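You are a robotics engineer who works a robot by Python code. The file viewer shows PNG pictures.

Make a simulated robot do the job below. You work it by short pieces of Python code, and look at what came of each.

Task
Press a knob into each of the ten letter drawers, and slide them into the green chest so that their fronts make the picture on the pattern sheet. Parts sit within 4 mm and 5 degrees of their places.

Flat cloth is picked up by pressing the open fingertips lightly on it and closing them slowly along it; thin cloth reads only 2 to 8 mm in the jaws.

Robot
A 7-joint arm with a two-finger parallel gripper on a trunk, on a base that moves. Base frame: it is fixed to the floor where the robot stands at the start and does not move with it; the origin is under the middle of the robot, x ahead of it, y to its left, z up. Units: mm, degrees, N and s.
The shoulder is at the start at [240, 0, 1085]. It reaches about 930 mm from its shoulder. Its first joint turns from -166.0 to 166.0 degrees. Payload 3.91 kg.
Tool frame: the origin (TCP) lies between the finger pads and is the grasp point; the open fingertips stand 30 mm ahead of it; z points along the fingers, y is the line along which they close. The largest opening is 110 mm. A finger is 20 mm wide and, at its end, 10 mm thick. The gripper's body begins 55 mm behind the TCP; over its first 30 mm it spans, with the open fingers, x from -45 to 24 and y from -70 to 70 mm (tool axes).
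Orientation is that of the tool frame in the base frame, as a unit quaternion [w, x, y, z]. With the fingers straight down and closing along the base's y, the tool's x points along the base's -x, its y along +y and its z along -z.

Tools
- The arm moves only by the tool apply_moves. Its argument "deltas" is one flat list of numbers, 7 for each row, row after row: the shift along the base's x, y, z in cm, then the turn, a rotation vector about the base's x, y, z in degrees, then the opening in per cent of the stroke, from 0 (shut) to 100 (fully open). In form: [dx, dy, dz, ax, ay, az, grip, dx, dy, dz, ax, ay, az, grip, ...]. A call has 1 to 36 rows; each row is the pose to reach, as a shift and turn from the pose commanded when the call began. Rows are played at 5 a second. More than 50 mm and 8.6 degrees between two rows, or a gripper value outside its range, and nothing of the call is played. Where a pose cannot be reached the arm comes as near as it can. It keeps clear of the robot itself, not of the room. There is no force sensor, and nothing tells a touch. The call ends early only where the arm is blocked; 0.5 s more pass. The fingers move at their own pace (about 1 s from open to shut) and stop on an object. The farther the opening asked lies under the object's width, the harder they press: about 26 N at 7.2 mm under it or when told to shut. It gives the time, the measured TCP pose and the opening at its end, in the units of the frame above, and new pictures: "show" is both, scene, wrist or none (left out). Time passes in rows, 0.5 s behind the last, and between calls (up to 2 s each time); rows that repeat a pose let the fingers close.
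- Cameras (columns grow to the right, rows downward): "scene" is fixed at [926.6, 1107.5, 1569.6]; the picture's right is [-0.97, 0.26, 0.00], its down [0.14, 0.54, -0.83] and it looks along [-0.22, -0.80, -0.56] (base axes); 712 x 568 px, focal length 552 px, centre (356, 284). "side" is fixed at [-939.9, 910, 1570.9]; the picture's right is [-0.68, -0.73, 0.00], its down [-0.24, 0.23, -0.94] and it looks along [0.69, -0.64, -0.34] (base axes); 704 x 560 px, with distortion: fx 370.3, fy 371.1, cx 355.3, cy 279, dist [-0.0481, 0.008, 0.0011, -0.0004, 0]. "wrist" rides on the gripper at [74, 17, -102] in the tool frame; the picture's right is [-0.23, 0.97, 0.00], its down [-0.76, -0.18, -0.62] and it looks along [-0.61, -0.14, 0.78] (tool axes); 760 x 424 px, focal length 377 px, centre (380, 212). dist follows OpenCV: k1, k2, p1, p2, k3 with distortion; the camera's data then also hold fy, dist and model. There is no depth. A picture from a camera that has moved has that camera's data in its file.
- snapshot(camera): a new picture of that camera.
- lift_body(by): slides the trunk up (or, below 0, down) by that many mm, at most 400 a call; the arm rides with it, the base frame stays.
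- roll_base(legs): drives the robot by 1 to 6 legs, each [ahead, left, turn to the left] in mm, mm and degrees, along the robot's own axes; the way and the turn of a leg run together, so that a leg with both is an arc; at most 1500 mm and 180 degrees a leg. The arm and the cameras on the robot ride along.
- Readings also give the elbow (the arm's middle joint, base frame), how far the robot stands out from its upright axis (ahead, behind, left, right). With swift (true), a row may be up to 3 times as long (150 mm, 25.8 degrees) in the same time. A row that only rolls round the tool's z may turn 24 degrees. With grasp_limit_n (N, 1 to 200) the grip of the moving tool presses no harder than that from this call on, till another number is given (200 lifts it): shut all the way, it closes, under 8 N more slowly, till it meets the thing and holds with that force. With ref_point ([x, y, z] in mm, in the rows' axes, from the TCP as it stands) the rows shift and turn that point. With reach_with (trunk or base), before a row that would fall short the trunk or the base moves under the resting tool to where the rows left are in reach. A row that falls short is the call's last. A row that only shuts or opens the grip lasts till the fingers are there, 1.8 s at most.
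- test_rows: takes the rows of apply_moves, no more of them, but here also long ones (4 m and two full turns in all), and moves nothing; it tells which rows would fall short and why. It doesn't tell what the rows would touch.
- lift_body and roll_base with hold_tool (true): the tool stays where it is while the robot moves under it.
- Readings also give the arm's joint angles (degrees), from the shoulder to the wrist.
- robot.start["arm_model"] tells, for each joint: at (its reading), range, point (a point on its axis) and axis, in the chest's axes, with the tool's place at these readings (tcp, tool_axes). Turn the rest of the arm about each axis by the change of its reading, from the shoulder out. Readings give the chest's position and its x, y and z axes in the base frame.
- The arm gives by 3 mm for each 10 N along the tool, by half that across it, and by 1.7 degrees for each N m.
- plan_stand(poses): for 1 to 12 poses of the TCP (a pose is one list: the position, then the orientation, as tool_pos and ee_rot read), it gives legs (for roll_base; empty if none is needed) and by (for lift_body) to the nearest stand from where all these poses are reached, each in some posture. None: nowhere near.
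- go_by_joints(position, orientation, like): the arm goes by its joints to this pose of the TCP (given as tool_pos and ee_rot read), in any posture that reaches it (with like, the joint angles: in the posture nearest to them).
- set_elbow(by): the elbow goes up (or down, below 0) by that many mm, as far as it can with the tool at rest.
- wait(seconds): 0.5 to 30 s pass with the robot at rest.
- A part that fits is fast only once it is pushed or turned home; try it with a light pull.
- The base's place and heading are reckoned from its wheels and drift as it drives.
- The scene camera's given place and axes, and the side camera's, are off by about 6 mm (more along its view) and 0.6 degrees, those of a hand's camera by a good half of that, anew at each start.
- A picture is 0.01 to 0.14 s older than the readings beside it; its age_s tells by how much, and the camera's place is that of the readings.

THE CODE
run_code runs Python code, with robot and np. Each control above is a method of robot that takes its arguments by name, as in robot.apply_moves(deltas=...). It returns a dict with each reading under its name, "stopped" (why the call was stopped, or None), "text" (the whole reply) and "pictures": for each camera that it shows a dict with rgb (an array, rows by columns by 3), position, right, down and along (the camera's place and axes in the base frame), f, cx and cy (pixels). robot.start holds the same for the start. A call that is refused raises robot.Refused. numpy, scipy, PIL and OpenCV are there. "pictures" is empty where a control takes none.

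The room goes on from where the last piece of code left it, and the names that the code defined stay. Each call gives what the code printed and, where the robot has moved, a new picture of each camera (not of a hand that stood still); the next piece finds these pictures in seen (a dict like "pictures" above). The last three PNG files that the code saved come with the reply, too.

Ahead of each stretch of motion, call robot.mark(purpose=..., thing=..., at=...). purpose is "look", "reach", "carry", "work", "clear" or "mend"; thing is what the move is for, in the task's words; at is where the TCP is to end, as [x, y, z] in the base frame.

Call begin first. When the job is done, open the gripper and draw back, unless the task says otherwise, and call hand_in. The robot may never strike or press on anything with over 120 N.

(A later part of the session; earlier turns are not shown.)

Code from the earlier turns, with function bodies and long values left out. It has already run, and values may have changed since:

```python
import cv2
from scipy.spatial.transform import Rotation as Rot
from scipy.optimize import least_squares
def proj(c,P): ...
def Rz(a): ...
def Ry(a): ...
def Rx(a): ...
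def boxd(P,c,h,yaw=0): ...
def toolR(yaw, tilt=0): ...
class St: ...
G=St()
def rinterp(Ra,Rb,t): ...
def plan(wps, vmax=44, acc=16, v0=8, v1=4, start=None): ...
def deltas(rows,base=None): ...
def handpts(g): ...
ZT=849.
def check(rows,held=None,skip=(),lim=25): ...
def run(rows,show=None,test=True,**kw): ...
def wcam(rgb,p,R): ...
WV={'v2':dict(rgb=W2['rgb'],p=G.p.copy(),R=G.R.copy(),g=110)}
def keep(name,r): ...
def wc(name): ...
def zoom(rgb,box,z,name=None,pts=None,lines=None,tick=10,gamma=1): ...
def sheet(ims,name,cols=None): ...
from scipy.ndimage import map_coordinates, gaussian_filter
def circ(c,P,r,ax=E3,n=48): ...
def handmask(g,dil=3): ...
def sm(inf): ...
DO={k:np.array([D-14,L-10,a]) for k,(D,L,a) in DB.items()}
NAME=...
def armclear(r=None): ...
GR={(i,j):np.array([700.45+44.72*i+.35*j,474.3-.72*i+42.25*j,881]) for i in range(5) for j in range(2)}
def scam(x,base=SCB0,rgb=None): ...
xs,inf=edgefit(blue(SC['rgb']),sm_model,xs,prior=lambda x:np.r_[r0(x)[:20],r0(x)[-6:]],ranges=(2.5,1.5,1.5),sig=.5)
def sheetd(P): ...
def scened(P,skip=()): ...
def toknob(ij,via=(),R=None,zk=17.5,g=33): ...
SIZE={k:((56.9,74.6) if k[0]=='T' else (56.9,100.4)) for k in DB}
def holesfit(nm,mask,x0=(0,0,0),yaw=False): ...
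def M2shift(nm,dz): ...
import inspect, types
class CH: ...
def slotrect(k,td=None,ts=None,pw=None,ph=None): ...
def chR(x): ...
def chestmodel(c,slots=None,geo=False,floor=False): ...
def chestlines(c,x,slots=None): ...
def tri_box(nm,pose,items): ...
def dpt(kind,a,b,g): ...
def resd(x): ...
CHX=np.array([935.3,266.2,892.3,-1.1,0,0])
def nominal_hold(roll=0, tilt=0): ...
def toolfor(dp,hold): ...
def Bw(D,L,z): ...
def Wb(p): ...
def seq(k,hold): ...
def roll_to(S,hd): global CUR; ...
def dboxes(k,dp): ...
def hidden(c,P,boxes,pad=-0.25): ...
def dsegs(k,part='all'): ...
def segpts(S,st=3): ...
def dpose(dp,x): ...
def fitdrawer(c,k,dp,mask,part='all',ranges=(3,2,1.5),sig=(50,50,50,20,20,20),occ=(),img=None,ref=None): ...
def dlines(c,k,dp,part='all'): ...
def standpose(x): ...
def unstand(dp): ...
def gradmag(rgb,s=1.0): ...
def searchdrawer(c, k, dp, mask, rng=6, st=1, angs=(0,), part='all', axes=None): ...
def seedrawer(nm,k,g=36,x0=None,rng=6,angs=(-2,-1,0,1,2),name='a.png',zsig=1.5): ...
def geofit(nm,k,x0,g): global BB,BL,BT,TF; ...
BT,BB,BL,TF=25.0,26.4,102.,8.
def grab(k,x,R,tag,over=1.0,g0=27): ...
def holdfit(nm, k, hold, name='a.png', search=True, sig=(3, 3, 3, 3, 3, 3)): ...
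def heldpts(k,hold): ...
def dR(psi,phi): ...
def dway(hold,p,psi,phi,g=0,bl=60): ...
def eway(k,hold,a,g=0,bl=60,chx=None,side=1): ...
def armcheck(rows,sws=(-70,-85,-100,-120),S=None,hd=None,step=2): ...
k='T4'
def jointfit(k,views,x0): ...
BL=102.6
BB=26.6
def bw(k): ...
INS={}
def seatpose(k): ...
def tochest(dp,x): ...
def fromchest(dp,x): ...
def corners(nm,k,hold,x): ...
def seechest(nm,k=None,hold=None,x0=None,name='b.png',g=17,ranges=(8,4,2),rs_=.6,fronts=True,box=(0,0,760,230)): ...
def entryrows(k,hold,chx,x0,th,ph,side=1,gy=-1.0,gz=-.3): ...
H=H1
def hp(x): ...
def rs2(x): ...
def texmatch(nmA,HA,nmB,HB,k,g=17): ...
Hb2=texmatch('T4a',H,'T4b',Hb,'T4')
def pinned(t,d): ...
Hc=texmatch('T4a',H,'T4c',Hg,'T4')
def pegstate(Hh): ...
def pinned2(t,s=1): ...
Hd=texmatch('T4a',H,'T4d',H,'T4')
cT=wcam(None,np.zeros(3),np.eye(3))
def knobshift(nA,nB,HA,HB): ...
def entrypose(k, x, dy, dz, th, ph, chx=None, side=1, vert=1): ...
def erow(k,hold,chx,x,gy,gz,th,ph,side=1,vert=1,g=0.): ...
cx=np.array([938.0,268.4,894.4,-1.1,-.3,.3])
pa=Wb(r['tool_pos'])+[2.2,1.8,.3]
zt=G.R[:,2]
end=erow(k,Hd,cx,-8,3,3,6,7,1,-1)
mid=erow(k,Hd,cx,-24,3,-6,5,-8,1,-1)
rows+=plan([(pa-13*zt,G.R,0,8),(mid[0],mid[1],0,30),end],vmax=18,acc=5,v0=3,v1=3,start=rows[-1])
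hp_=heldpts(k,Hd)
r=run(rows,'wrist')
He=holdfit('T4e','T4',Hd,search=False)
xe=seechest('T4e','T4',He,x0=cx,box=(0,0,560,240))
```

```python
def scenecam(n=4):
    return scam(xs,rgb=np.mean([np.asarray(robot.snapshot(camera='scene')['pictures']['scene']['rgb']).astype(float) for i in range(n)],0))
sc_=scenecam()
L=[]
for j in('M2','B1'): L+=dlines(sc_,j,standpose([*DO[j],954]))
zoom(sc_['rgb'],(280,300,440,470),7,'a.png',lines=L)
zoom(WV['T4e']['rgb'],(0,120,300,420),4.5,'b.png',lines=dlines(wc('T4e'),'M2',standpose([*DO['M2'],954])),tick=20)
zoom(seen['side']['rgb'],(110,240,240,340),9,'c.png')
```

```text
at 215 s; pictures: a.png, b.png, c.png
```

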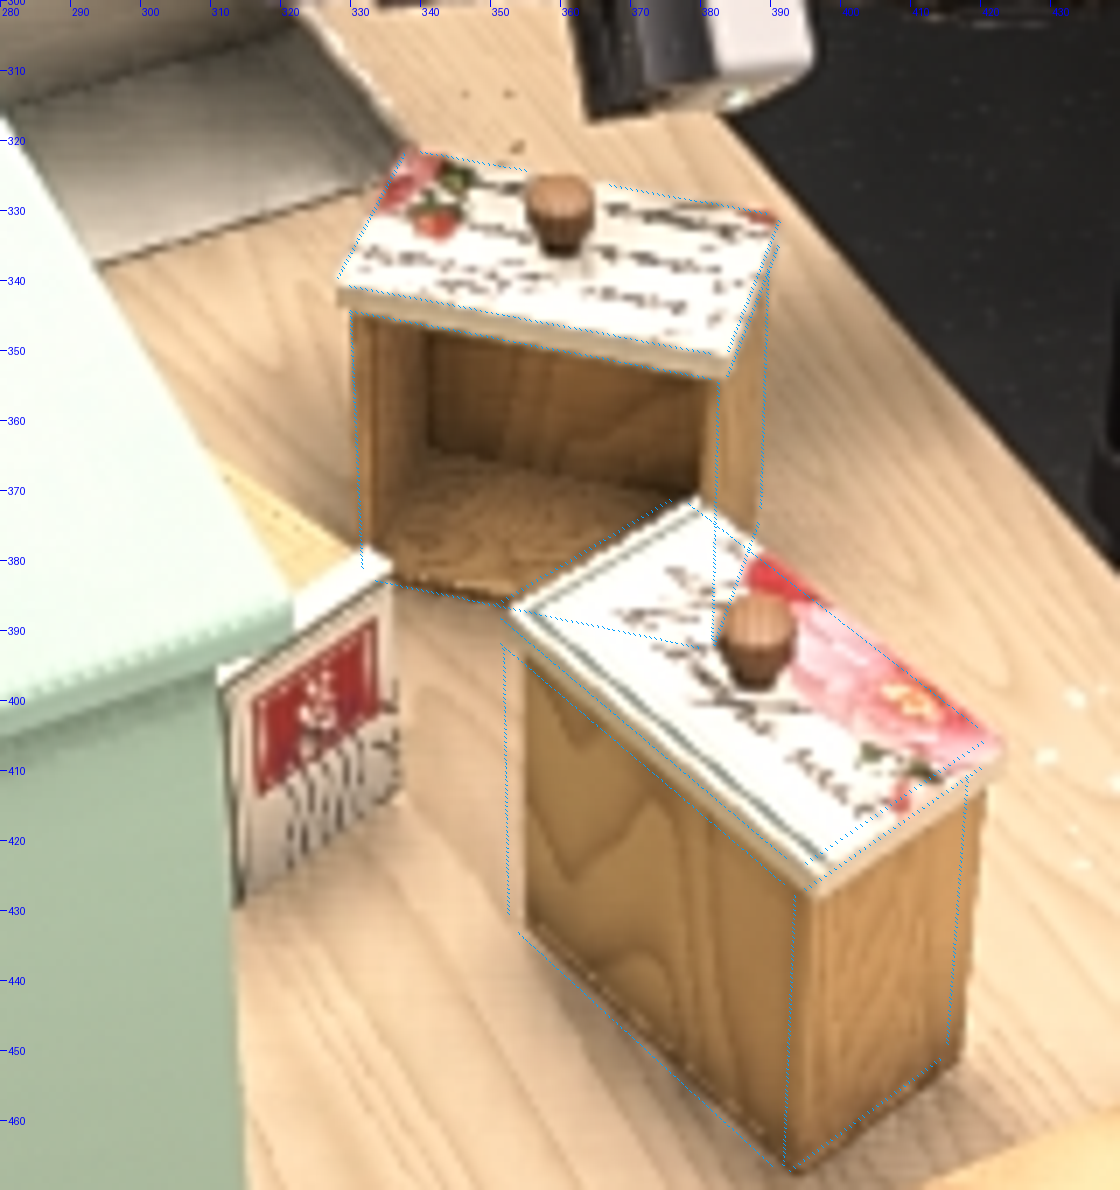

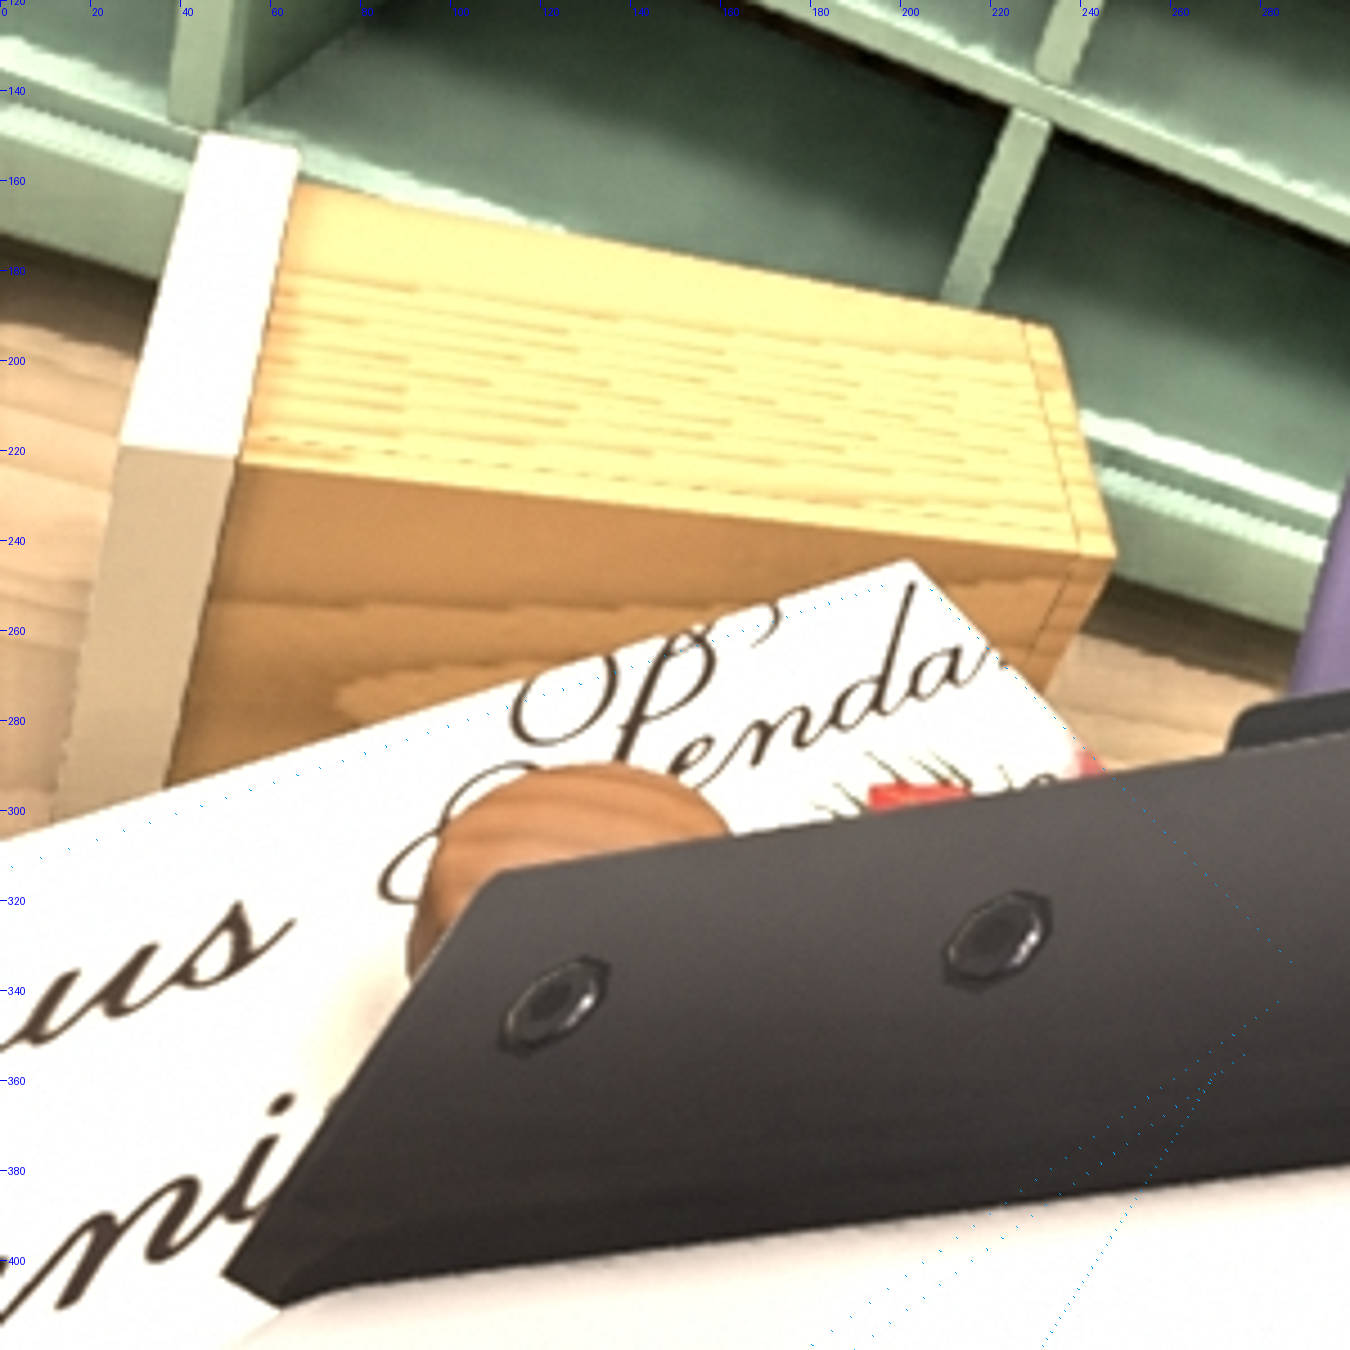

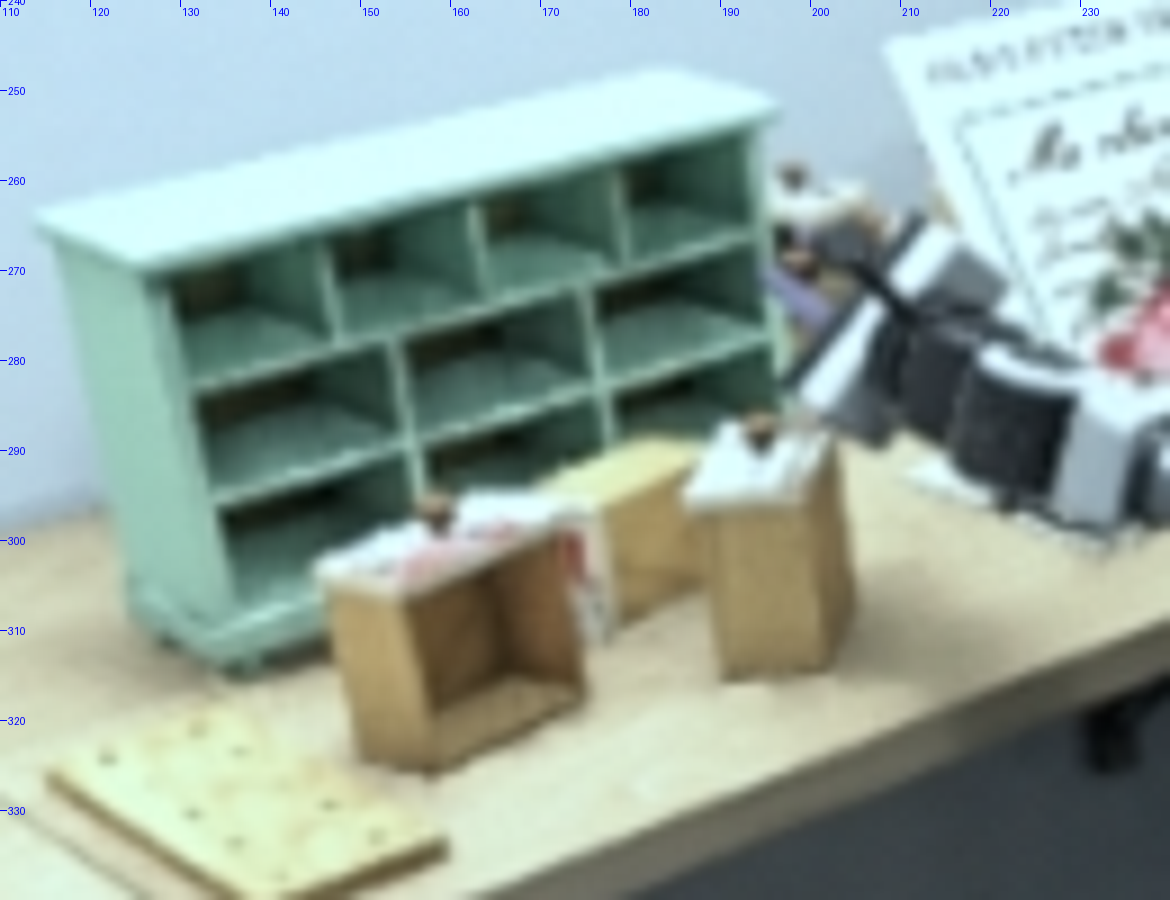

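```python
c=wc('T4e')
def liepose(x): # D,L,z,yaw,tilt,roll
    return np.array(x[:3]),Rz(x[3])@Rx(-90+x[4])@Rz(x[5])
obs=[((28.45,-37.3,0),(44.3,149.3)),((-28.45,-37.3,0),(27,218.7)),((28.45,-37.3,-8),(66.3,153.3)),((-28.45,-37.3,-8),(52.7,221)),((BT,-bw(k),-BL),(233.8,192.5)),((-BB,-bw(k),-BL),(247.8,243))]
def rs3(x):
    p,R=liepose(x); return np.r_[np.ravel([proj(c,p+R@np.array(P))-uv for P,uv in obs]),(x[4]-1.5)/.5,x[5]/.3]
s=least_squares(rs3,[865,290,887,15,1.5,0]); print(s.x,s.fun.round(1))
mk=handmask(17); occ=dboxes('M2',standpose([DO['M2'][0]+2,DO['M2'][1]+1,47,955]))
dl,inf=fitdrawer(c,'T4',liepose(s.x),mk,occ=occ,sig=(9,9,9,.5,.5,5)); print(dl,sm(inf))
print('offset of this view (chest seen - nominal)',xe[:3]-CHX[:3])
dl0=(dl[0]-(xe[:3]-CHX[:3]),dl[1]); print(dl0[0])
for X in(28.45,-28.45): print((dl0[0]+dl0[1]@[X,-37.3,0]).round(1),(dl0[0]+dl0[1]@[np.sign(X)*26,-35,-BL]).round(1))
zoom(c['rgb'],(0,120,300,420),4,'b.png',lines=dlines(c,'T4',dl),tick=20)
zoom(sc_['rgb'],(280,340,380,450),9,'a.png',lines=dlines(sc_,'T4',dl0))
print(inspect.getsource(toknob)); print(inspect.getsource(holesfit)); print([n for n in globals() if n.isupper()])
```

```text
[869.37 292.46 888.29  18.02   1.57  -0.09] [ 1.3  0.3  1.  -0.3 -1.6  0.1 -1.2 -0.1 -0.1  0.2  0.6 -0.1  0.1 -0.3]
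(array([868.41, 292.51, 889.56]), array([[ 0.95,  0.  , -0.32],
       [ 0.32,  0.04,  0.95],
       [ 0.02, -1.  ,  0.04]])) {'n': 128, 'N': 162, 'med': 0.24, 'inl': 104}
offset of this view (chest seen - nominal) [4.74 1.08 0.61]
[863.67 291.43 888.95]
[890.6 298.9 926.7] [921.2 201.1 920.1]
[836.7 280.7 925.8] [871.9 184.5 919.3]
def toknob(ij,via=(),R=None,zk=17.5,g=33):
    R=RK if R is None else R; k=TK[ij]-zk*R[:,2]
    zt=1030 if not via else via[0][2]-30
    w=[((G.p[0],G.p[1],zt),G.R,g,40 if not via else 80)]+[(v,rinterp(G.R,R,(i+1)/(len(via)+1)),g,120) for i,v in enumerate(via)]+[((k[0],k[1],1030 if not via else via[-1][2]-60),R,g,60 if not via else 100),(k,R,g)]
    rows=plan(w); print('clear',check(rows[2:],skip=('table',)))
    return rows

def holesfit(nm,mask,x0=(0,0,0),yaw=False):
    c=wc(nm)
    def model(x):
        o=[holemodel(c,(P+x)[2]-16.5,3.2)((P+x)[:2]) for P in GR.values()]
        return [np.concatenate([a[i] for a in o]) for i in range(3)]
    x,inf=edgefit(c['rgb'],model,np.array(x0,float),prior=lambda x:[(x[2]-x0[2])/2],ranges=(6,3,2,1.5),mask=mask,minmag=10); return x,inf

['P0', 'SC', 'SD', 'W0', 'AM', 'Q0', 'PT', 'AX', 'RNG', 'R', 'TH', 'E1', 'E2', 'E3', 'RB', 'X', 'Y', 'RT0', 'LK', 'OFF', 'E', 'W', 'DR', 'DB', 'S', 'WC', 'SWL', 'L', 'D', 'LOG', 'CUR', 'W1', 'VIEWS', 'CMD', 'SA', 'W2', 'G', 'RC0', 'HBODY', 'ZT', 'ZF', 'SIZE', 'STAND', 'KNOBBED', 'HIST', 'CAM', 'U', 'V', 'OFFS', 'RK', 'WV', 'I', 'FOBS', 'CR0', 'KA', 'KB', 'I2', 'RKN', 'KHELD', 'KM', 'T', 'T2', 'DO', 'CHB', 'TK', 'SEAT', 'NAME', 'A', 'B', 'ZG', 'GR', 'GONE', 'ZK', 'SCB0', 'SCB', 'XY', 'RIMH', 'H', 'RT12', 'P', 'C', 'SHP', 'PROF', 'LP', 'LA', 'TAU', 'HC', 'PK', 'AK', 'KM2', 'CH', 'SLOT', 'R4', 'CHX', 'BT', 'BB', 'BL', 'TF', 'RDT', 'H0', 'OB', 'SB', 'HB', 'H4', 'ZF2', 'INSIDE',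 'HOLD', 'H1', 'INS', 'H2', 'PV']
at 215 s; pictures: b.png, a.png
```

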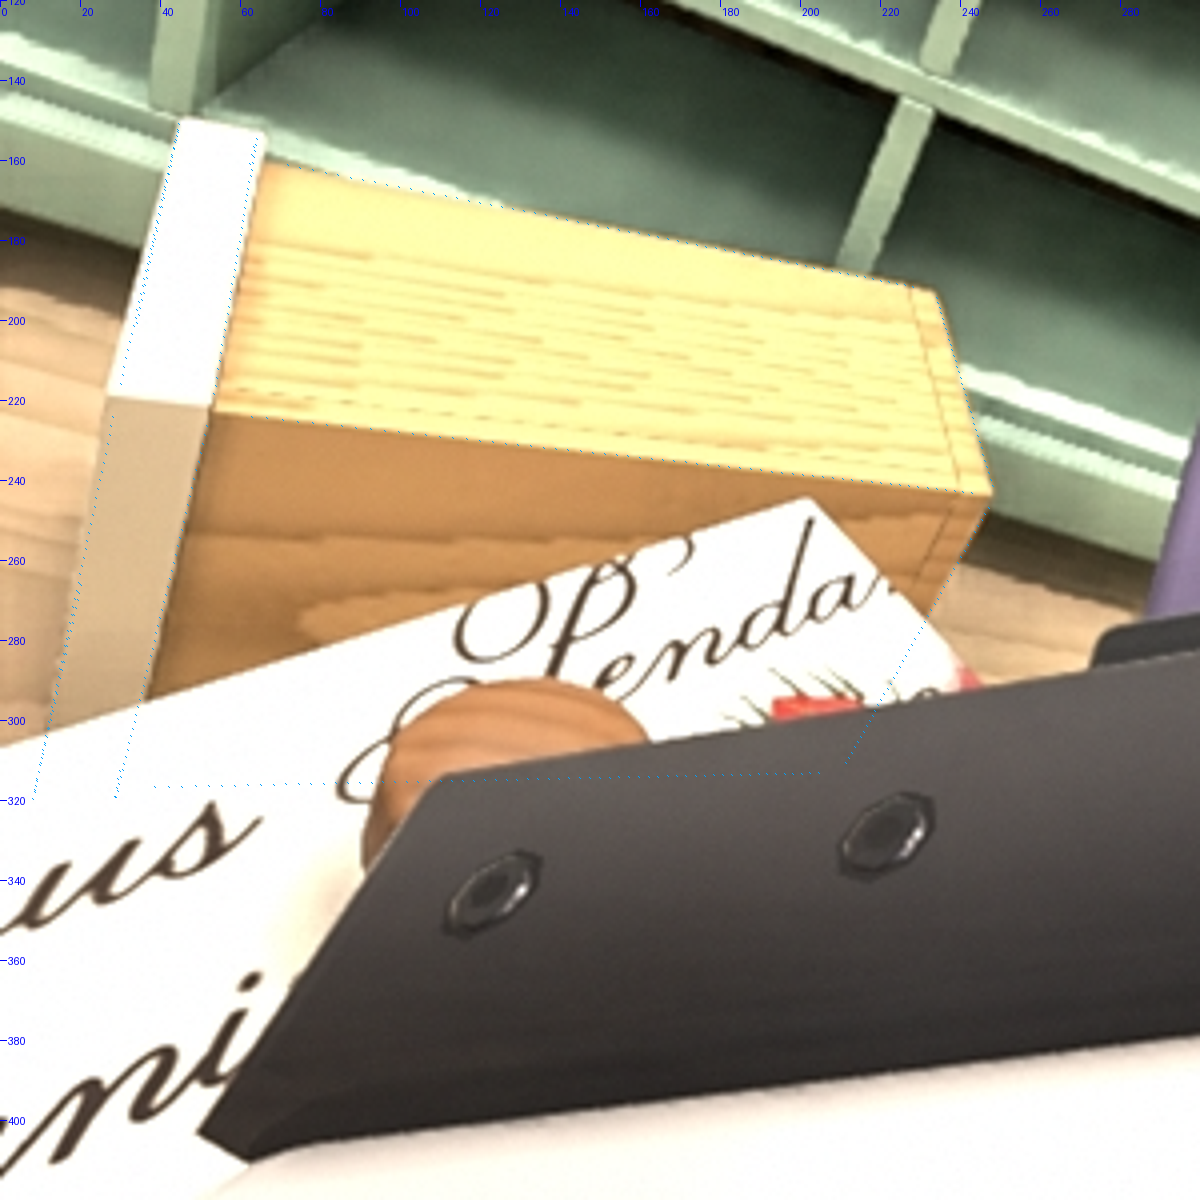

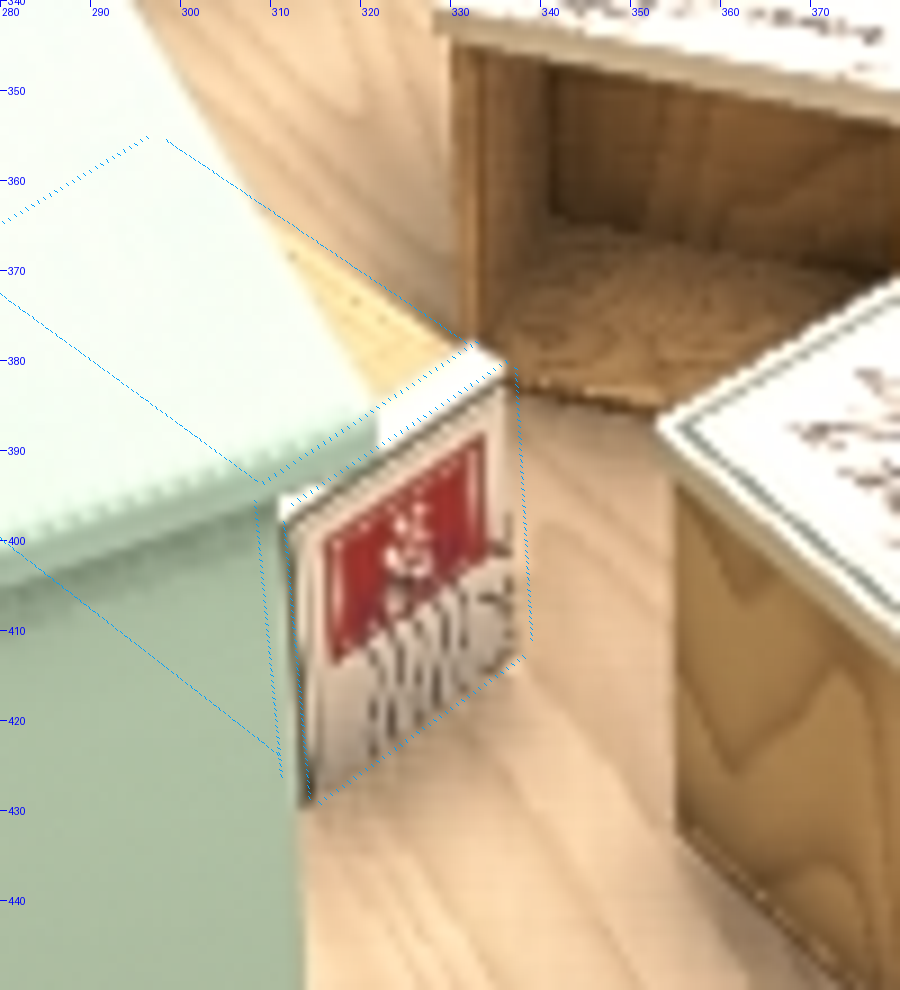

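```python
print({k_:v.round(1).tolist() for k_,v in GR.items()})
DO['B1']=np.array([797.3,377.,-166.3])
LIE=(np.array([866.,292.5,888.3]),Rz(18.3)@Rx(-88.5))
_scB=scened
EXTRA={'T4lie':(LIE[0]+LIE[1]@[0,0,-BL/2],LIE[1],np.array([28.45,37.3,BL/2]))}
def scened(P,skip=()):
    o={'table':boxd(P,[948,0,ZT-20],[306,2000,20]),'chest':np.min([boxd(P,[982,266,1078.5],[59,174,6.5],-1.1),boxd(P,[986,266,962],[50,163,113],-1.1),boxd(P,[984,266,874],[56,170,14],-1.1)],axis=0),'sheet':sheetd(P),'wall':1246+(P[...,1]+350)/72-P[...,0],'bookend':boxd(P,[1051,255,950],[8,125,100]),
       'sheet2':np.minimum(boxd(P,[1205,-637,1030],[50,205,185]),boxd(P,[1145,-637,950],[100,205,100])),'tray':boxd(P,[789,495,857],[113,42,8])}
    for k_,(D,L,a) in DO.items():
        o[k_]=np.minimum(boxd(P,[D,L,(ZT+955)/2],[SIZE[k_][0]/2,SIZE[k_][1]/2,(955-ZT)/2],a),boxd(P,[D,L,964],[9,9,10]))
    for k_,(c_,R_,h_) in EXTRA.items(): o[k_]=boxd((P-c_)@R_,[0,0,0],h_)
    for k_ in INS:
        p_,R_=fromchest(INS[k_],CHX); Q=(P-p_)@R_; o['in '+k_]=np.minimum(boxd(Q,[0,0,-4],[SIZE[k_][0]/2,SIZE[k_][1]/2,4]),boxd(Q,[0,0,9],[9,9,10]))
    return {k_:v.min() for k_,v in o.items() if k_ not in skip}
def clear_at(p,R,g,lim=40,held=None):
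    P=handpts(g)
    if held is not None: P=np.vstack([P,held])
    return {a:round(v) for a,v in scened(P@R.T+p).items() if v<lim}
for yaw,tilt in((108.3,0),(108.3,10),(108.3,18),(108.3,25),(-71.7,0),(-71.7,-15)):
    R=toolR(yaw,tilt); ctr=LIE[0]+LIE[1]@[0,-22,-4]; p=ctr-15*R[:,2]
    print(yaw,tilt,p.round(),clear_at(p,R,70))
```

```text
{(0, 0): [700.4, 474.3, 881.0], (0, 1): [700.8, 516.6, 881.0], (1, 0): [745.2, 473.6, 881.0], (1, 1): [745.5, 515.8, 881.0], (2, 0): [789.9, 472.9, 881.0], (2, 1): [790.2, 515.1, 881.0], (3, 0): [834.6, 472.1, 881.0], (3, 1): [835.0, 514.4, 881.0], (4, 0): [879.3, 471.4, 881.0], (4, 1): [879.7, 513.7, 881.0]}
108.3 0 [867. 288. 925.] {'chest': 5, 'M2': 34, 'B1': 39, 'T4lie': 10}
108.3 10 [867. 291. 925.] {'chest': 7, 'M2': 35, 'B1': 27, 'T4lie': 10}
108.3 18 [866. 293. 924.] {'chest': 13, 'M2': 35, 'B1': 17, 'T4lie': 10}
108.3 25 [865. 294. 924.] {'chest': 16, 'M2': 36, 'B1': 9, 'T4lie': 10}
-71.7 0 [867. 288. 925.] {'chest': 5, 'M2': 34, 'B1': 25, 'T4lie': 10}
-71.7 -15 [866. 292. 925.] {'chest': 11, 'M2': 35, 'B1': 9, 'T4lie': 10}
at 215 s; pictures: none, as the robot has not moved
```

```python
knobshift('T4b','T4e',H,H)
Rt_=toolR(55); TIP=np.array([.2,.3,37.4]); hole=np.r_[GR[(1,1)][:2],864.5]
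pt=hole+[0,0,12]-Rt_@TIP
rows=plan([((785,185,1050),rinterp(G.R,Rt_,.15),0,40),((760,330,1075),rinterp(G.R,Rt_,.7),0,100),((pt[0],pt[1]-10,1040),Rt_,0,80),(pt,Rt_,0)],vmax=46,acc=12,v0=5,v1=3)
print(len(rows),check(rows,np.array([TIP]),lim=45)); armcheck(rows,(-85,-110))
robot.mark(purpose='mend',thing='knob of drawer '+NAME['T4'],at=Bw(*(pt-[0,0,18])).tolist())
r=run(rows,'wrist'); keep('P1',r); print(armclear())
KM3=handmask(17,3).astype(np.uint8); cv2.circle(KM3,(380,168),31,0,-1); KM3=KM3>0
x,inf=holesfit('P1',KM3,(1.5,1.5,0)); print(x,sm(inf))
c=wc('P1'); zoom(c['rgb'],(150,0,650,300),3,'a.png',lines=[circ(c,P+x-[0,0,16.5],3.2) for P in GR.values()],tick=20)
```

```text
dome seen shift [-0.65 -3.19] if fixed to the front [0. 0.]
top seen shift [-0.92  1.35] if fixed to the front [0. 0.]
20 {'M2': (15, 0), 'tray': (12, 19), 'table': (28, 19), 'B1': (44, 19)}
-85 {'up': ('M2', 237, 19), 'el': ('M2', 211, 19), 'fo': ('M2', 91, 0)} q6 16 91 q7 -29 106
-110 {'up': ('M2', 196, 19), 'el': ('M2', 169, 19), 'fo': ('M2', 91, 0)} q6 23 104 q7 -34 45
dist 333 669
t 220.4 n 20 stopped None cmd [745.16 515.84 913.9 ] err [-2.74  0.19  1.5 ] rot [ 0.26 -0.02  0.38] grip 16.6 elbow [ 501.  248. 1165.] sz 1145.5 q [-48, 94, 103, 56, 80, 82, -13]
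({'upper': ('M2', 250), 'elbow': ('M2', 224), 'fore': ('B1', 140)}, 'swivel', -77, 'dist', 670, array([ 514., -115., 1146.]))
[ 2.51  0.91 -0.26] {'n': 132, 'N': 300, 'med': 0.35, 'inl': 87}
at 220 s; pictures: scene, wrist, side, a.png
```

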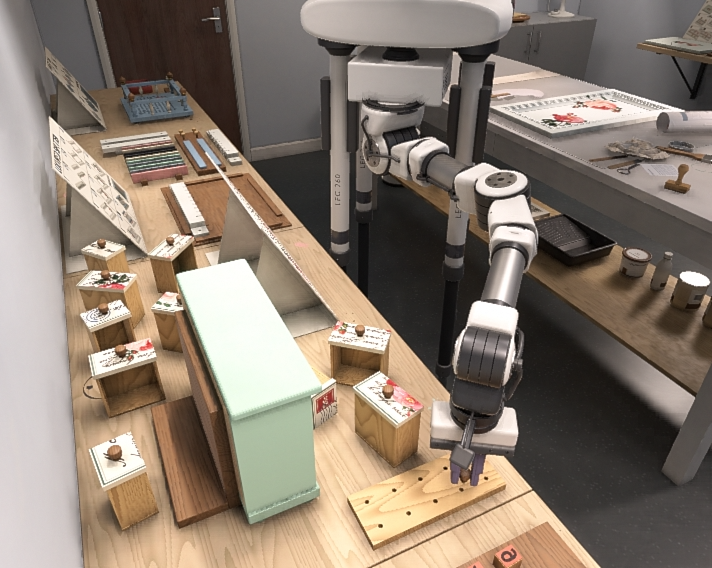

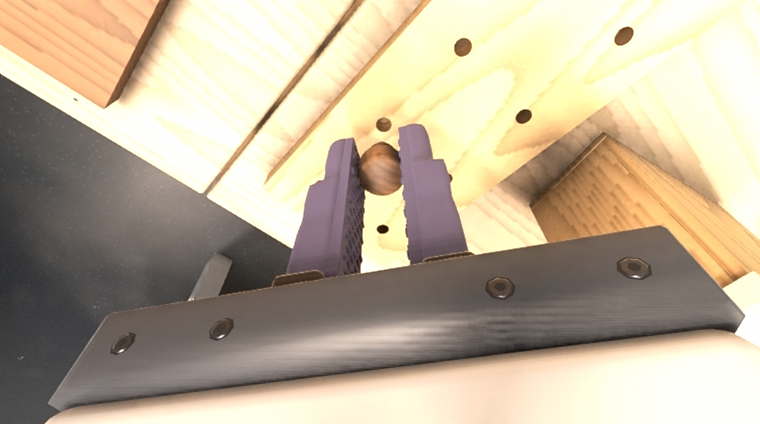

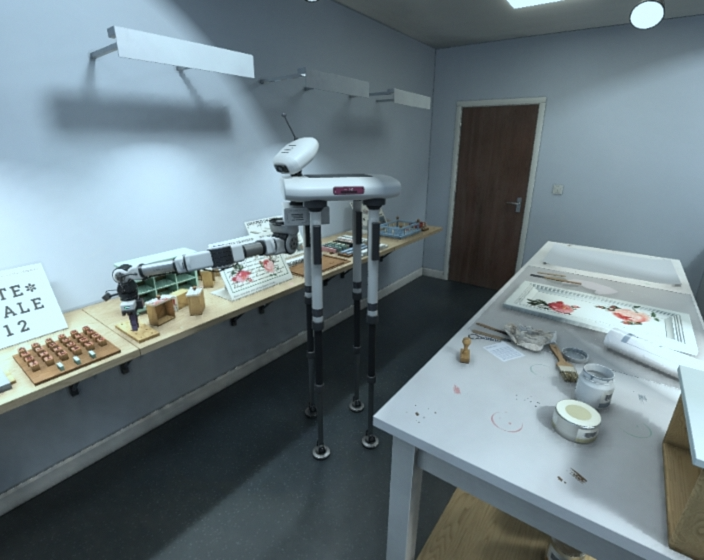

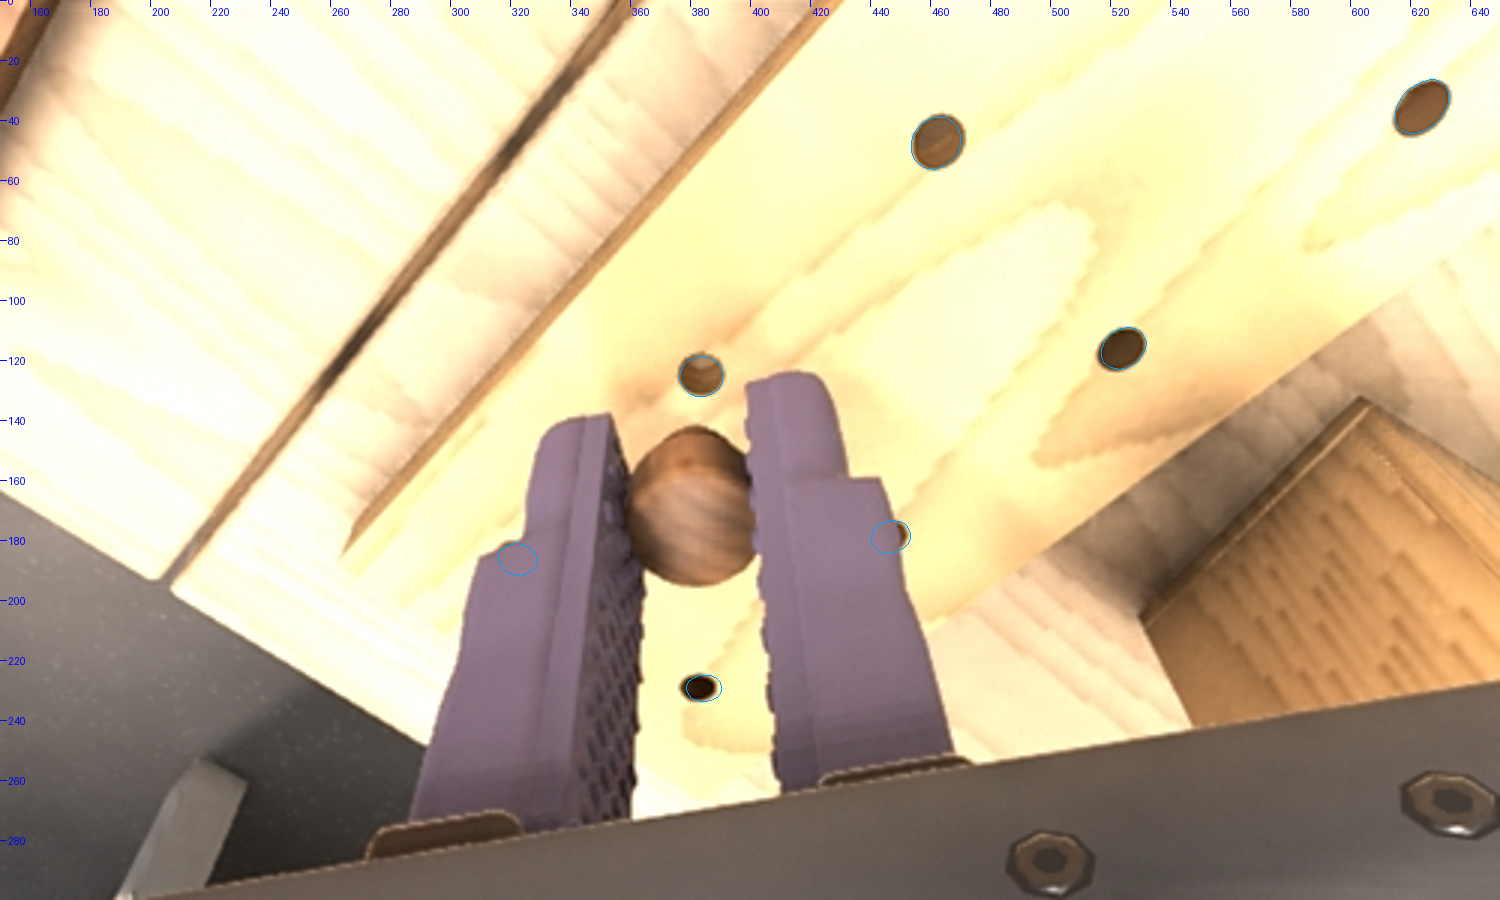

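```python
TIP=np.array([-.5,.4,37.4]); hole=np.array([747.9,516.8,864.3])
rows=[(hole+[0,0,dz]-Rt_@TIP,Rt_,0.) for dz in(8,3.5,1,-1.5,-4,-6)]
r=run(rows,'wrist'); keep('P2',r)
x2,inf=holesfit('P2',KM3,(2.4,1.0,0)); print(x2,sm(inf))
sheet([zoom(WV[n]['rgb'],(340,105,430,205),7,gamma=1.3) for n in('P1','P2')],'a.png')
```

```text
t 222.1 n 6 stopped None cmd [747.86 517.44 895.7 ] err [-1.75  0.34 -0.9 ] rot [ 0.26 -0.02  0.38] grip 16.6 elbow [ 508.  244. 1154.] sz 1145.5 q [-47, 92, 103, 54, 80, 80, -12]
[1.15 0.9  0.01] {'n': 104, 'N': 300, 'med': 0.51, 'inl': 67}
at 222 s; pictures: scene, wrist, side, a.png
```

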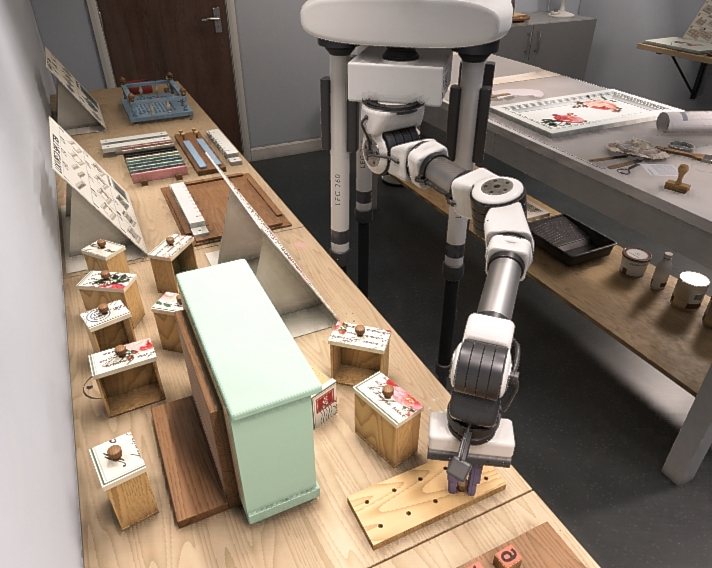

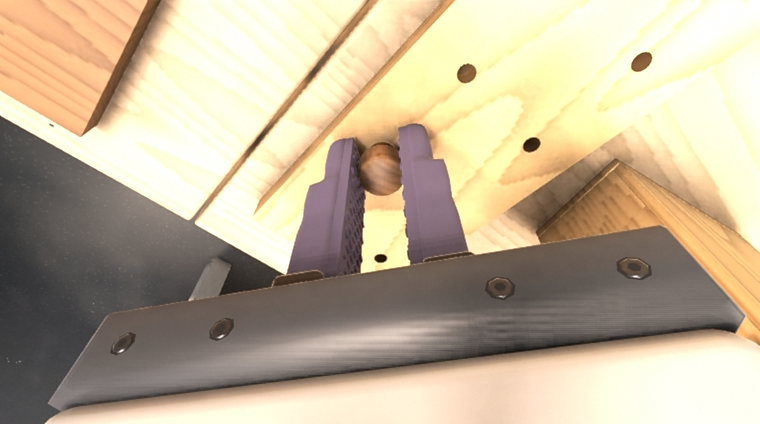

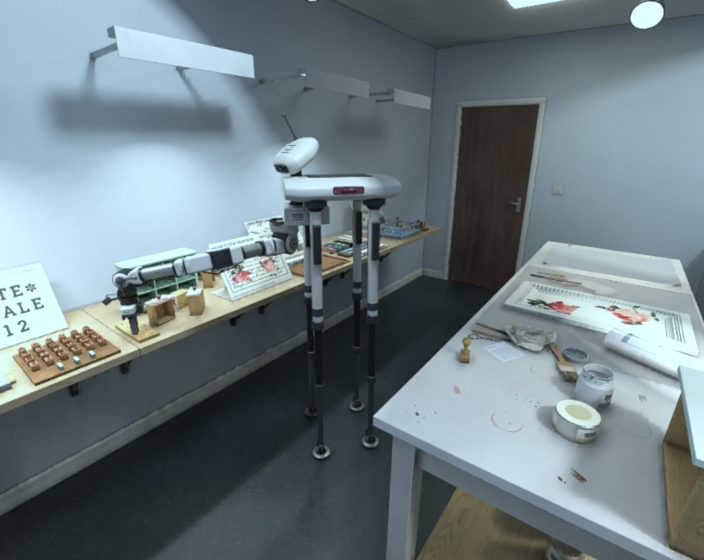

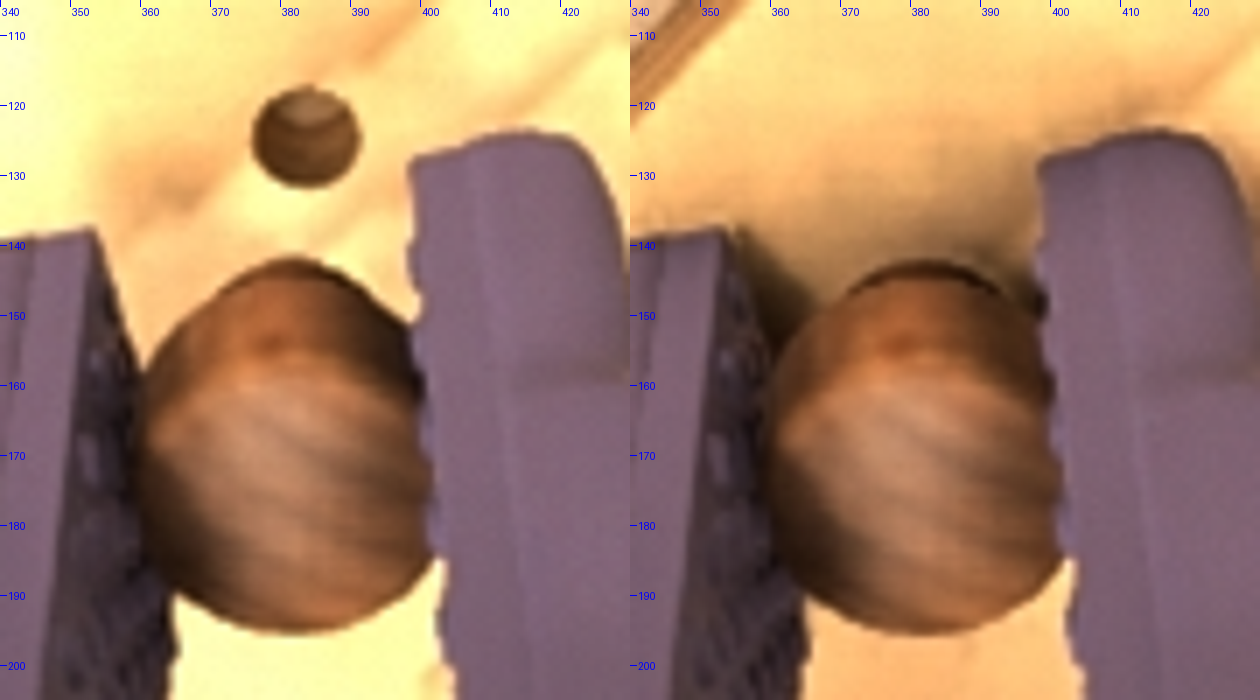

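```python
Rl=toolR(108.3,18); OFFD=np.array([1.8,.3,0])
ctr=LIE[0]+LIE[1]@[0,-22,-4]; pg=ctr-15*Rl[:,2]+OFFD; ph_=pg-48*Rl[:,2]
p0=G.p.copy(); rows0=[(p0,G.R,26.)]
rows=rows0+plan([(p0+[0,0,30],G.R,33,15),((755,505,1025),rinterp(G.R,Rl,.3),45,70),((825,350,1045),rinterp(G.R,Rl,.9),66,60),(ph_,Rl,66)],vmax=46,acc=14,v0=6,v1=3,start=rows0[-1])
print(len(rows),check(rows[3:],lim=45)); armcheck(rows,(-78,-100))
robot.mark(purpose='mend',thing='drawer '+NAME['T4'],at=Bw(*pg).tolist())
r=run(rows,'wrist'); keep('L1',r); print(armclear())
c=wc('L1'); mk=handmask(72.6)
dl=searchdrawer(c,'T4',(LIE[0]+OFFD,LIE[1]),mk,5,1)
dl,inf=fitdrawer(c,'T4',dl,mk,sig=(9,9,3,.5,.5,5)); print(dl[0],np.degrees(Rot.from_matrix(dl[1]@LIE[1].T).as_rotvec()),sm(inf))
zoom(c['rgb'],(150,0,650,300),3,'a.png',lines=dlines(c,'T4',dl),tick=20)
```

```text
14 {'tray': (30, 0), 'B1': (19, 7), 'chest': (14, 10), 'T4lie': (18, 10)}
-78 {'up': ('M2', 236, 0), 'el': ('M2', 209, 0), 'fo': ('chest', 66, 13)} q6 81 95 q7 -92 -12
-100 {'up': ('M2', 205, 0), 'el': ('M2', 178, 0), 'fo': ('chest', 66, 13)} q6 91 106 q7 -97 -12
dist 581 678
t 226.3 n 14 stopped None cmd [863.12 306.94 970.1 ] err [-4.08  0.61 -0.6 ] rot [0.15 0.34 0.3 ] grip 72.5 elbow [ 507.  240. 1210.] sz 1145.5 q [-48, 101, 99, 84, 60, 82, -91]
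({'upper': ('sheet', 275), 'elbow': ('M2', 253), 'fore': ('chest', 69)}, 'swivel', -75, 'dist', 582, array([ 514., -115., 1146.]))
[869.1  292.26 888.55] [ 0.27 -0.33 -0.37] {'n': 117, 'N': 174, 'med': 0.19, 'inl': 105}
at 226 s; pictures: scene, wrist, side, a.png
```

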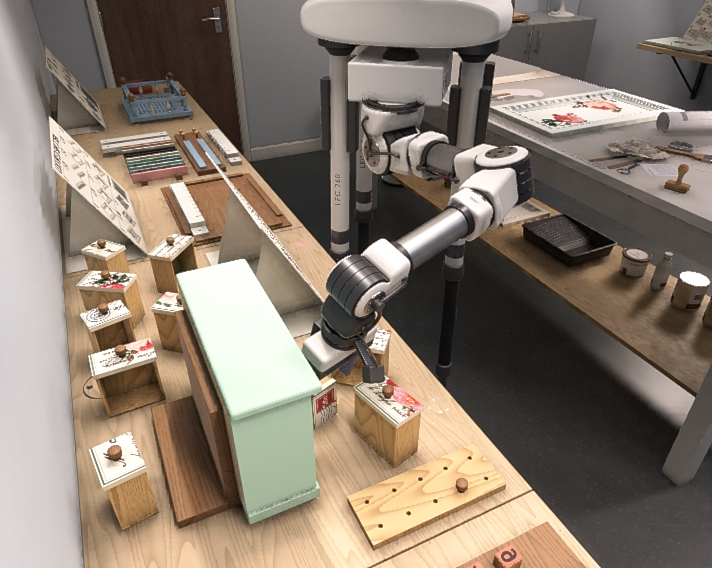

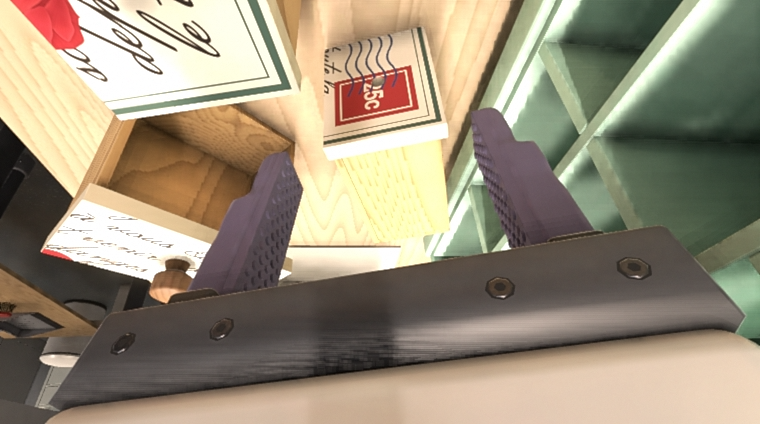

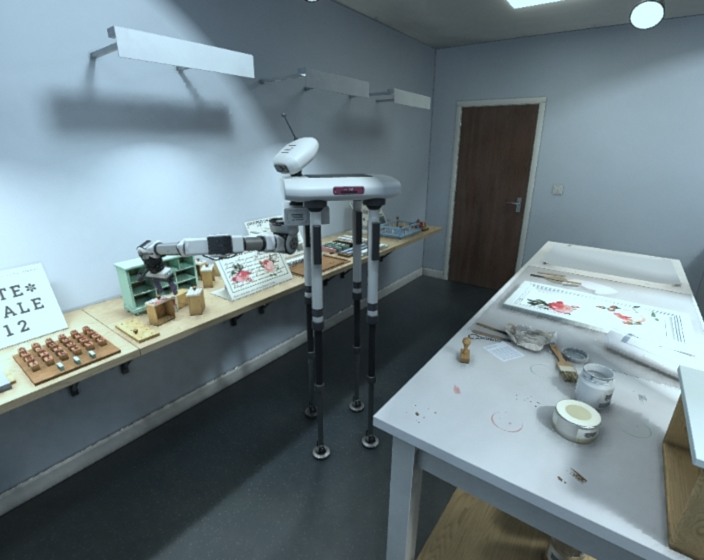

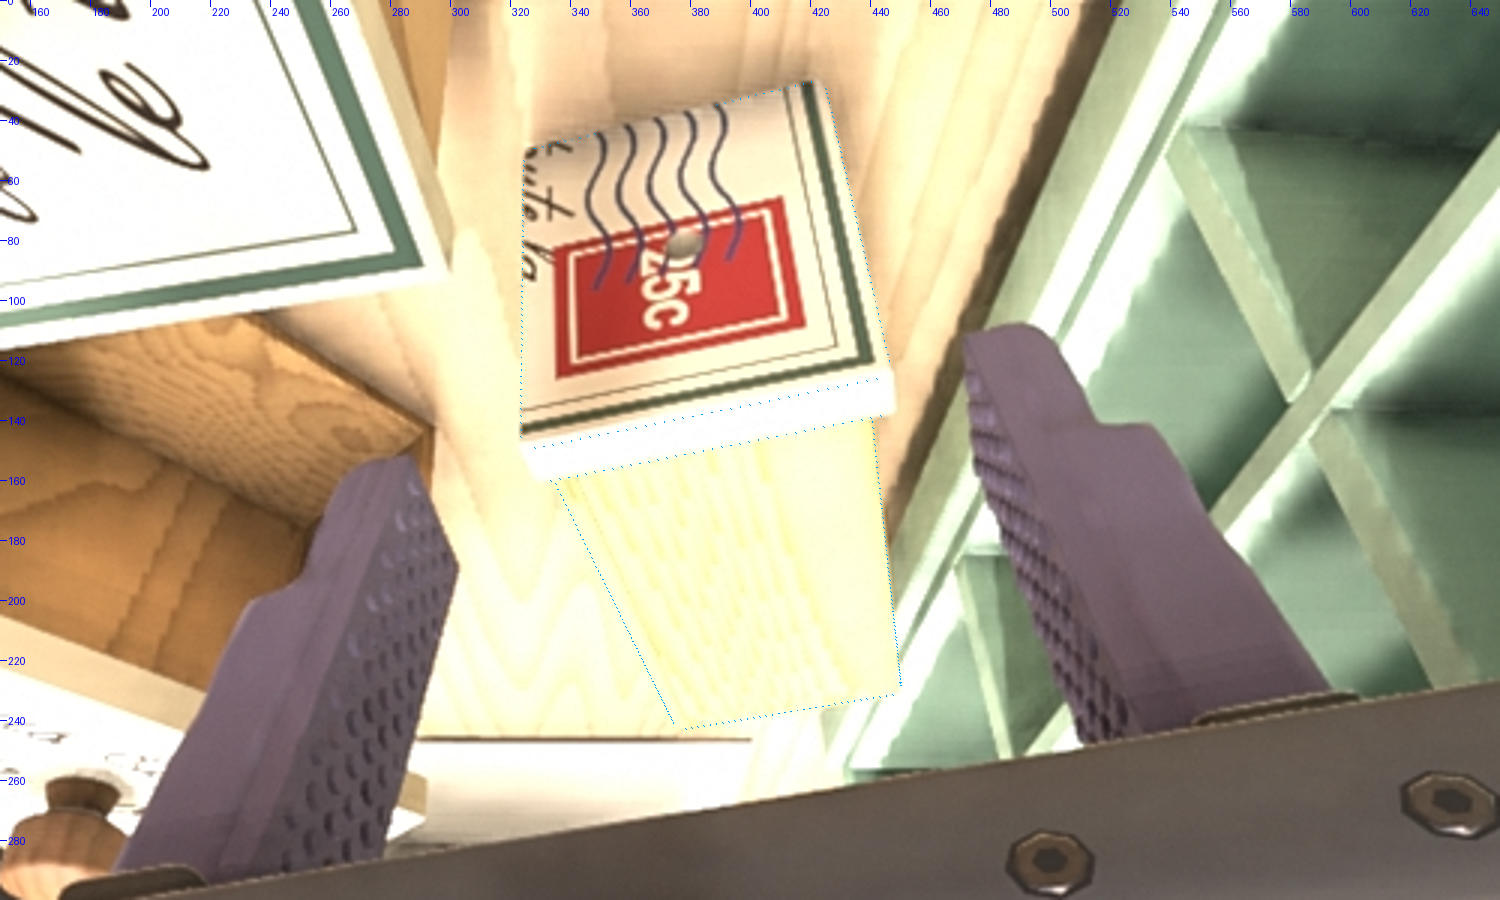

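```python
G.p=G.p-[2.3,.3,0]; WV['L1']['p']=G.p.copy(); dl=(dl[0]-[2.3,.3,0],dl[1]); CHX=np.array([937.4,266.9,893.2,-1.2,0,0])
Rl2=toolR(108.0,18); ctr=dl[0]+dl[1]@[-.6,-22,-4]; pg=ctr-15*Rl2[:,2]
rows=plan([(pg,Rl2,60)],vmax=20,acc=7,v0=6,v1=2)+[(pg,Rl2,0.)]
print(check(rows[:-1],lim=30))
r=run(rows,'wrist'); keep('L2',r)
def holdfit(nm,k,hold,name='a.png',search=True,sig=(3,3,3,3,3,3),g=None):
    c=wcam(WV[nm]['rgb'],np.zeros(3),np.eye(3)); m=handmask(g or WV[nm]['g'],4)
    dp=searchdrawer(c,k,hold,m,3,.5,(-1,0,1),part='all') if search else hold
    dp,inf=fitdrawer(c,k,dp,m,ranges=(3,2,1.5,1.5),sig=sig)
    e=np.degrees(Rot.from_matrix(dp[1]@hold[1].T).as_rotvec())
    print(k,'in hand',dp[0],'moved',dp[0]-hold[0],'turned',e,sm(inf))
    if name:
        P=inf['pts']; u0,v0=np.maximum(P.min(0)-25,0).astype(int); u1,v1=np.minimum(P.max(0)+25,[760,424]).astype(int)
        zoom(c['rgb'],(u0,v0,u1,v1),min(4,1100/(u1-u0)),name,lines=dlines(c,k,dp),tick=20)
    return dp
HL=holdfit('L2','T4',(G.R.T@(dl[0]-G.p),G.R.T@dl[1]))
```

```text
{'chest': (13, 4), 'B1': (18, 5), 'T4lie': (4, 4)}
t 228.7 n 7 stopped None cmd [866.08 291.73 924.69] err [-0.9  -0.19  0.51] rot [0.08 0.37 0.33] grip 56.4 elbow [ 507.  245. 1187.] sz 1145.5 q [-47, 98, 102, 87, 63, 77, -93]
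T4 in hand [12.39  0.15 34.59] moved [ 1.23 -0.6   0.22] turned [-0.08 -0.39 -0.55] {'n': 85, 'N': 181, 'med': 0.23, 'inl': 74}
at 229 s; pictures: scene, wrist, side, a.png
```

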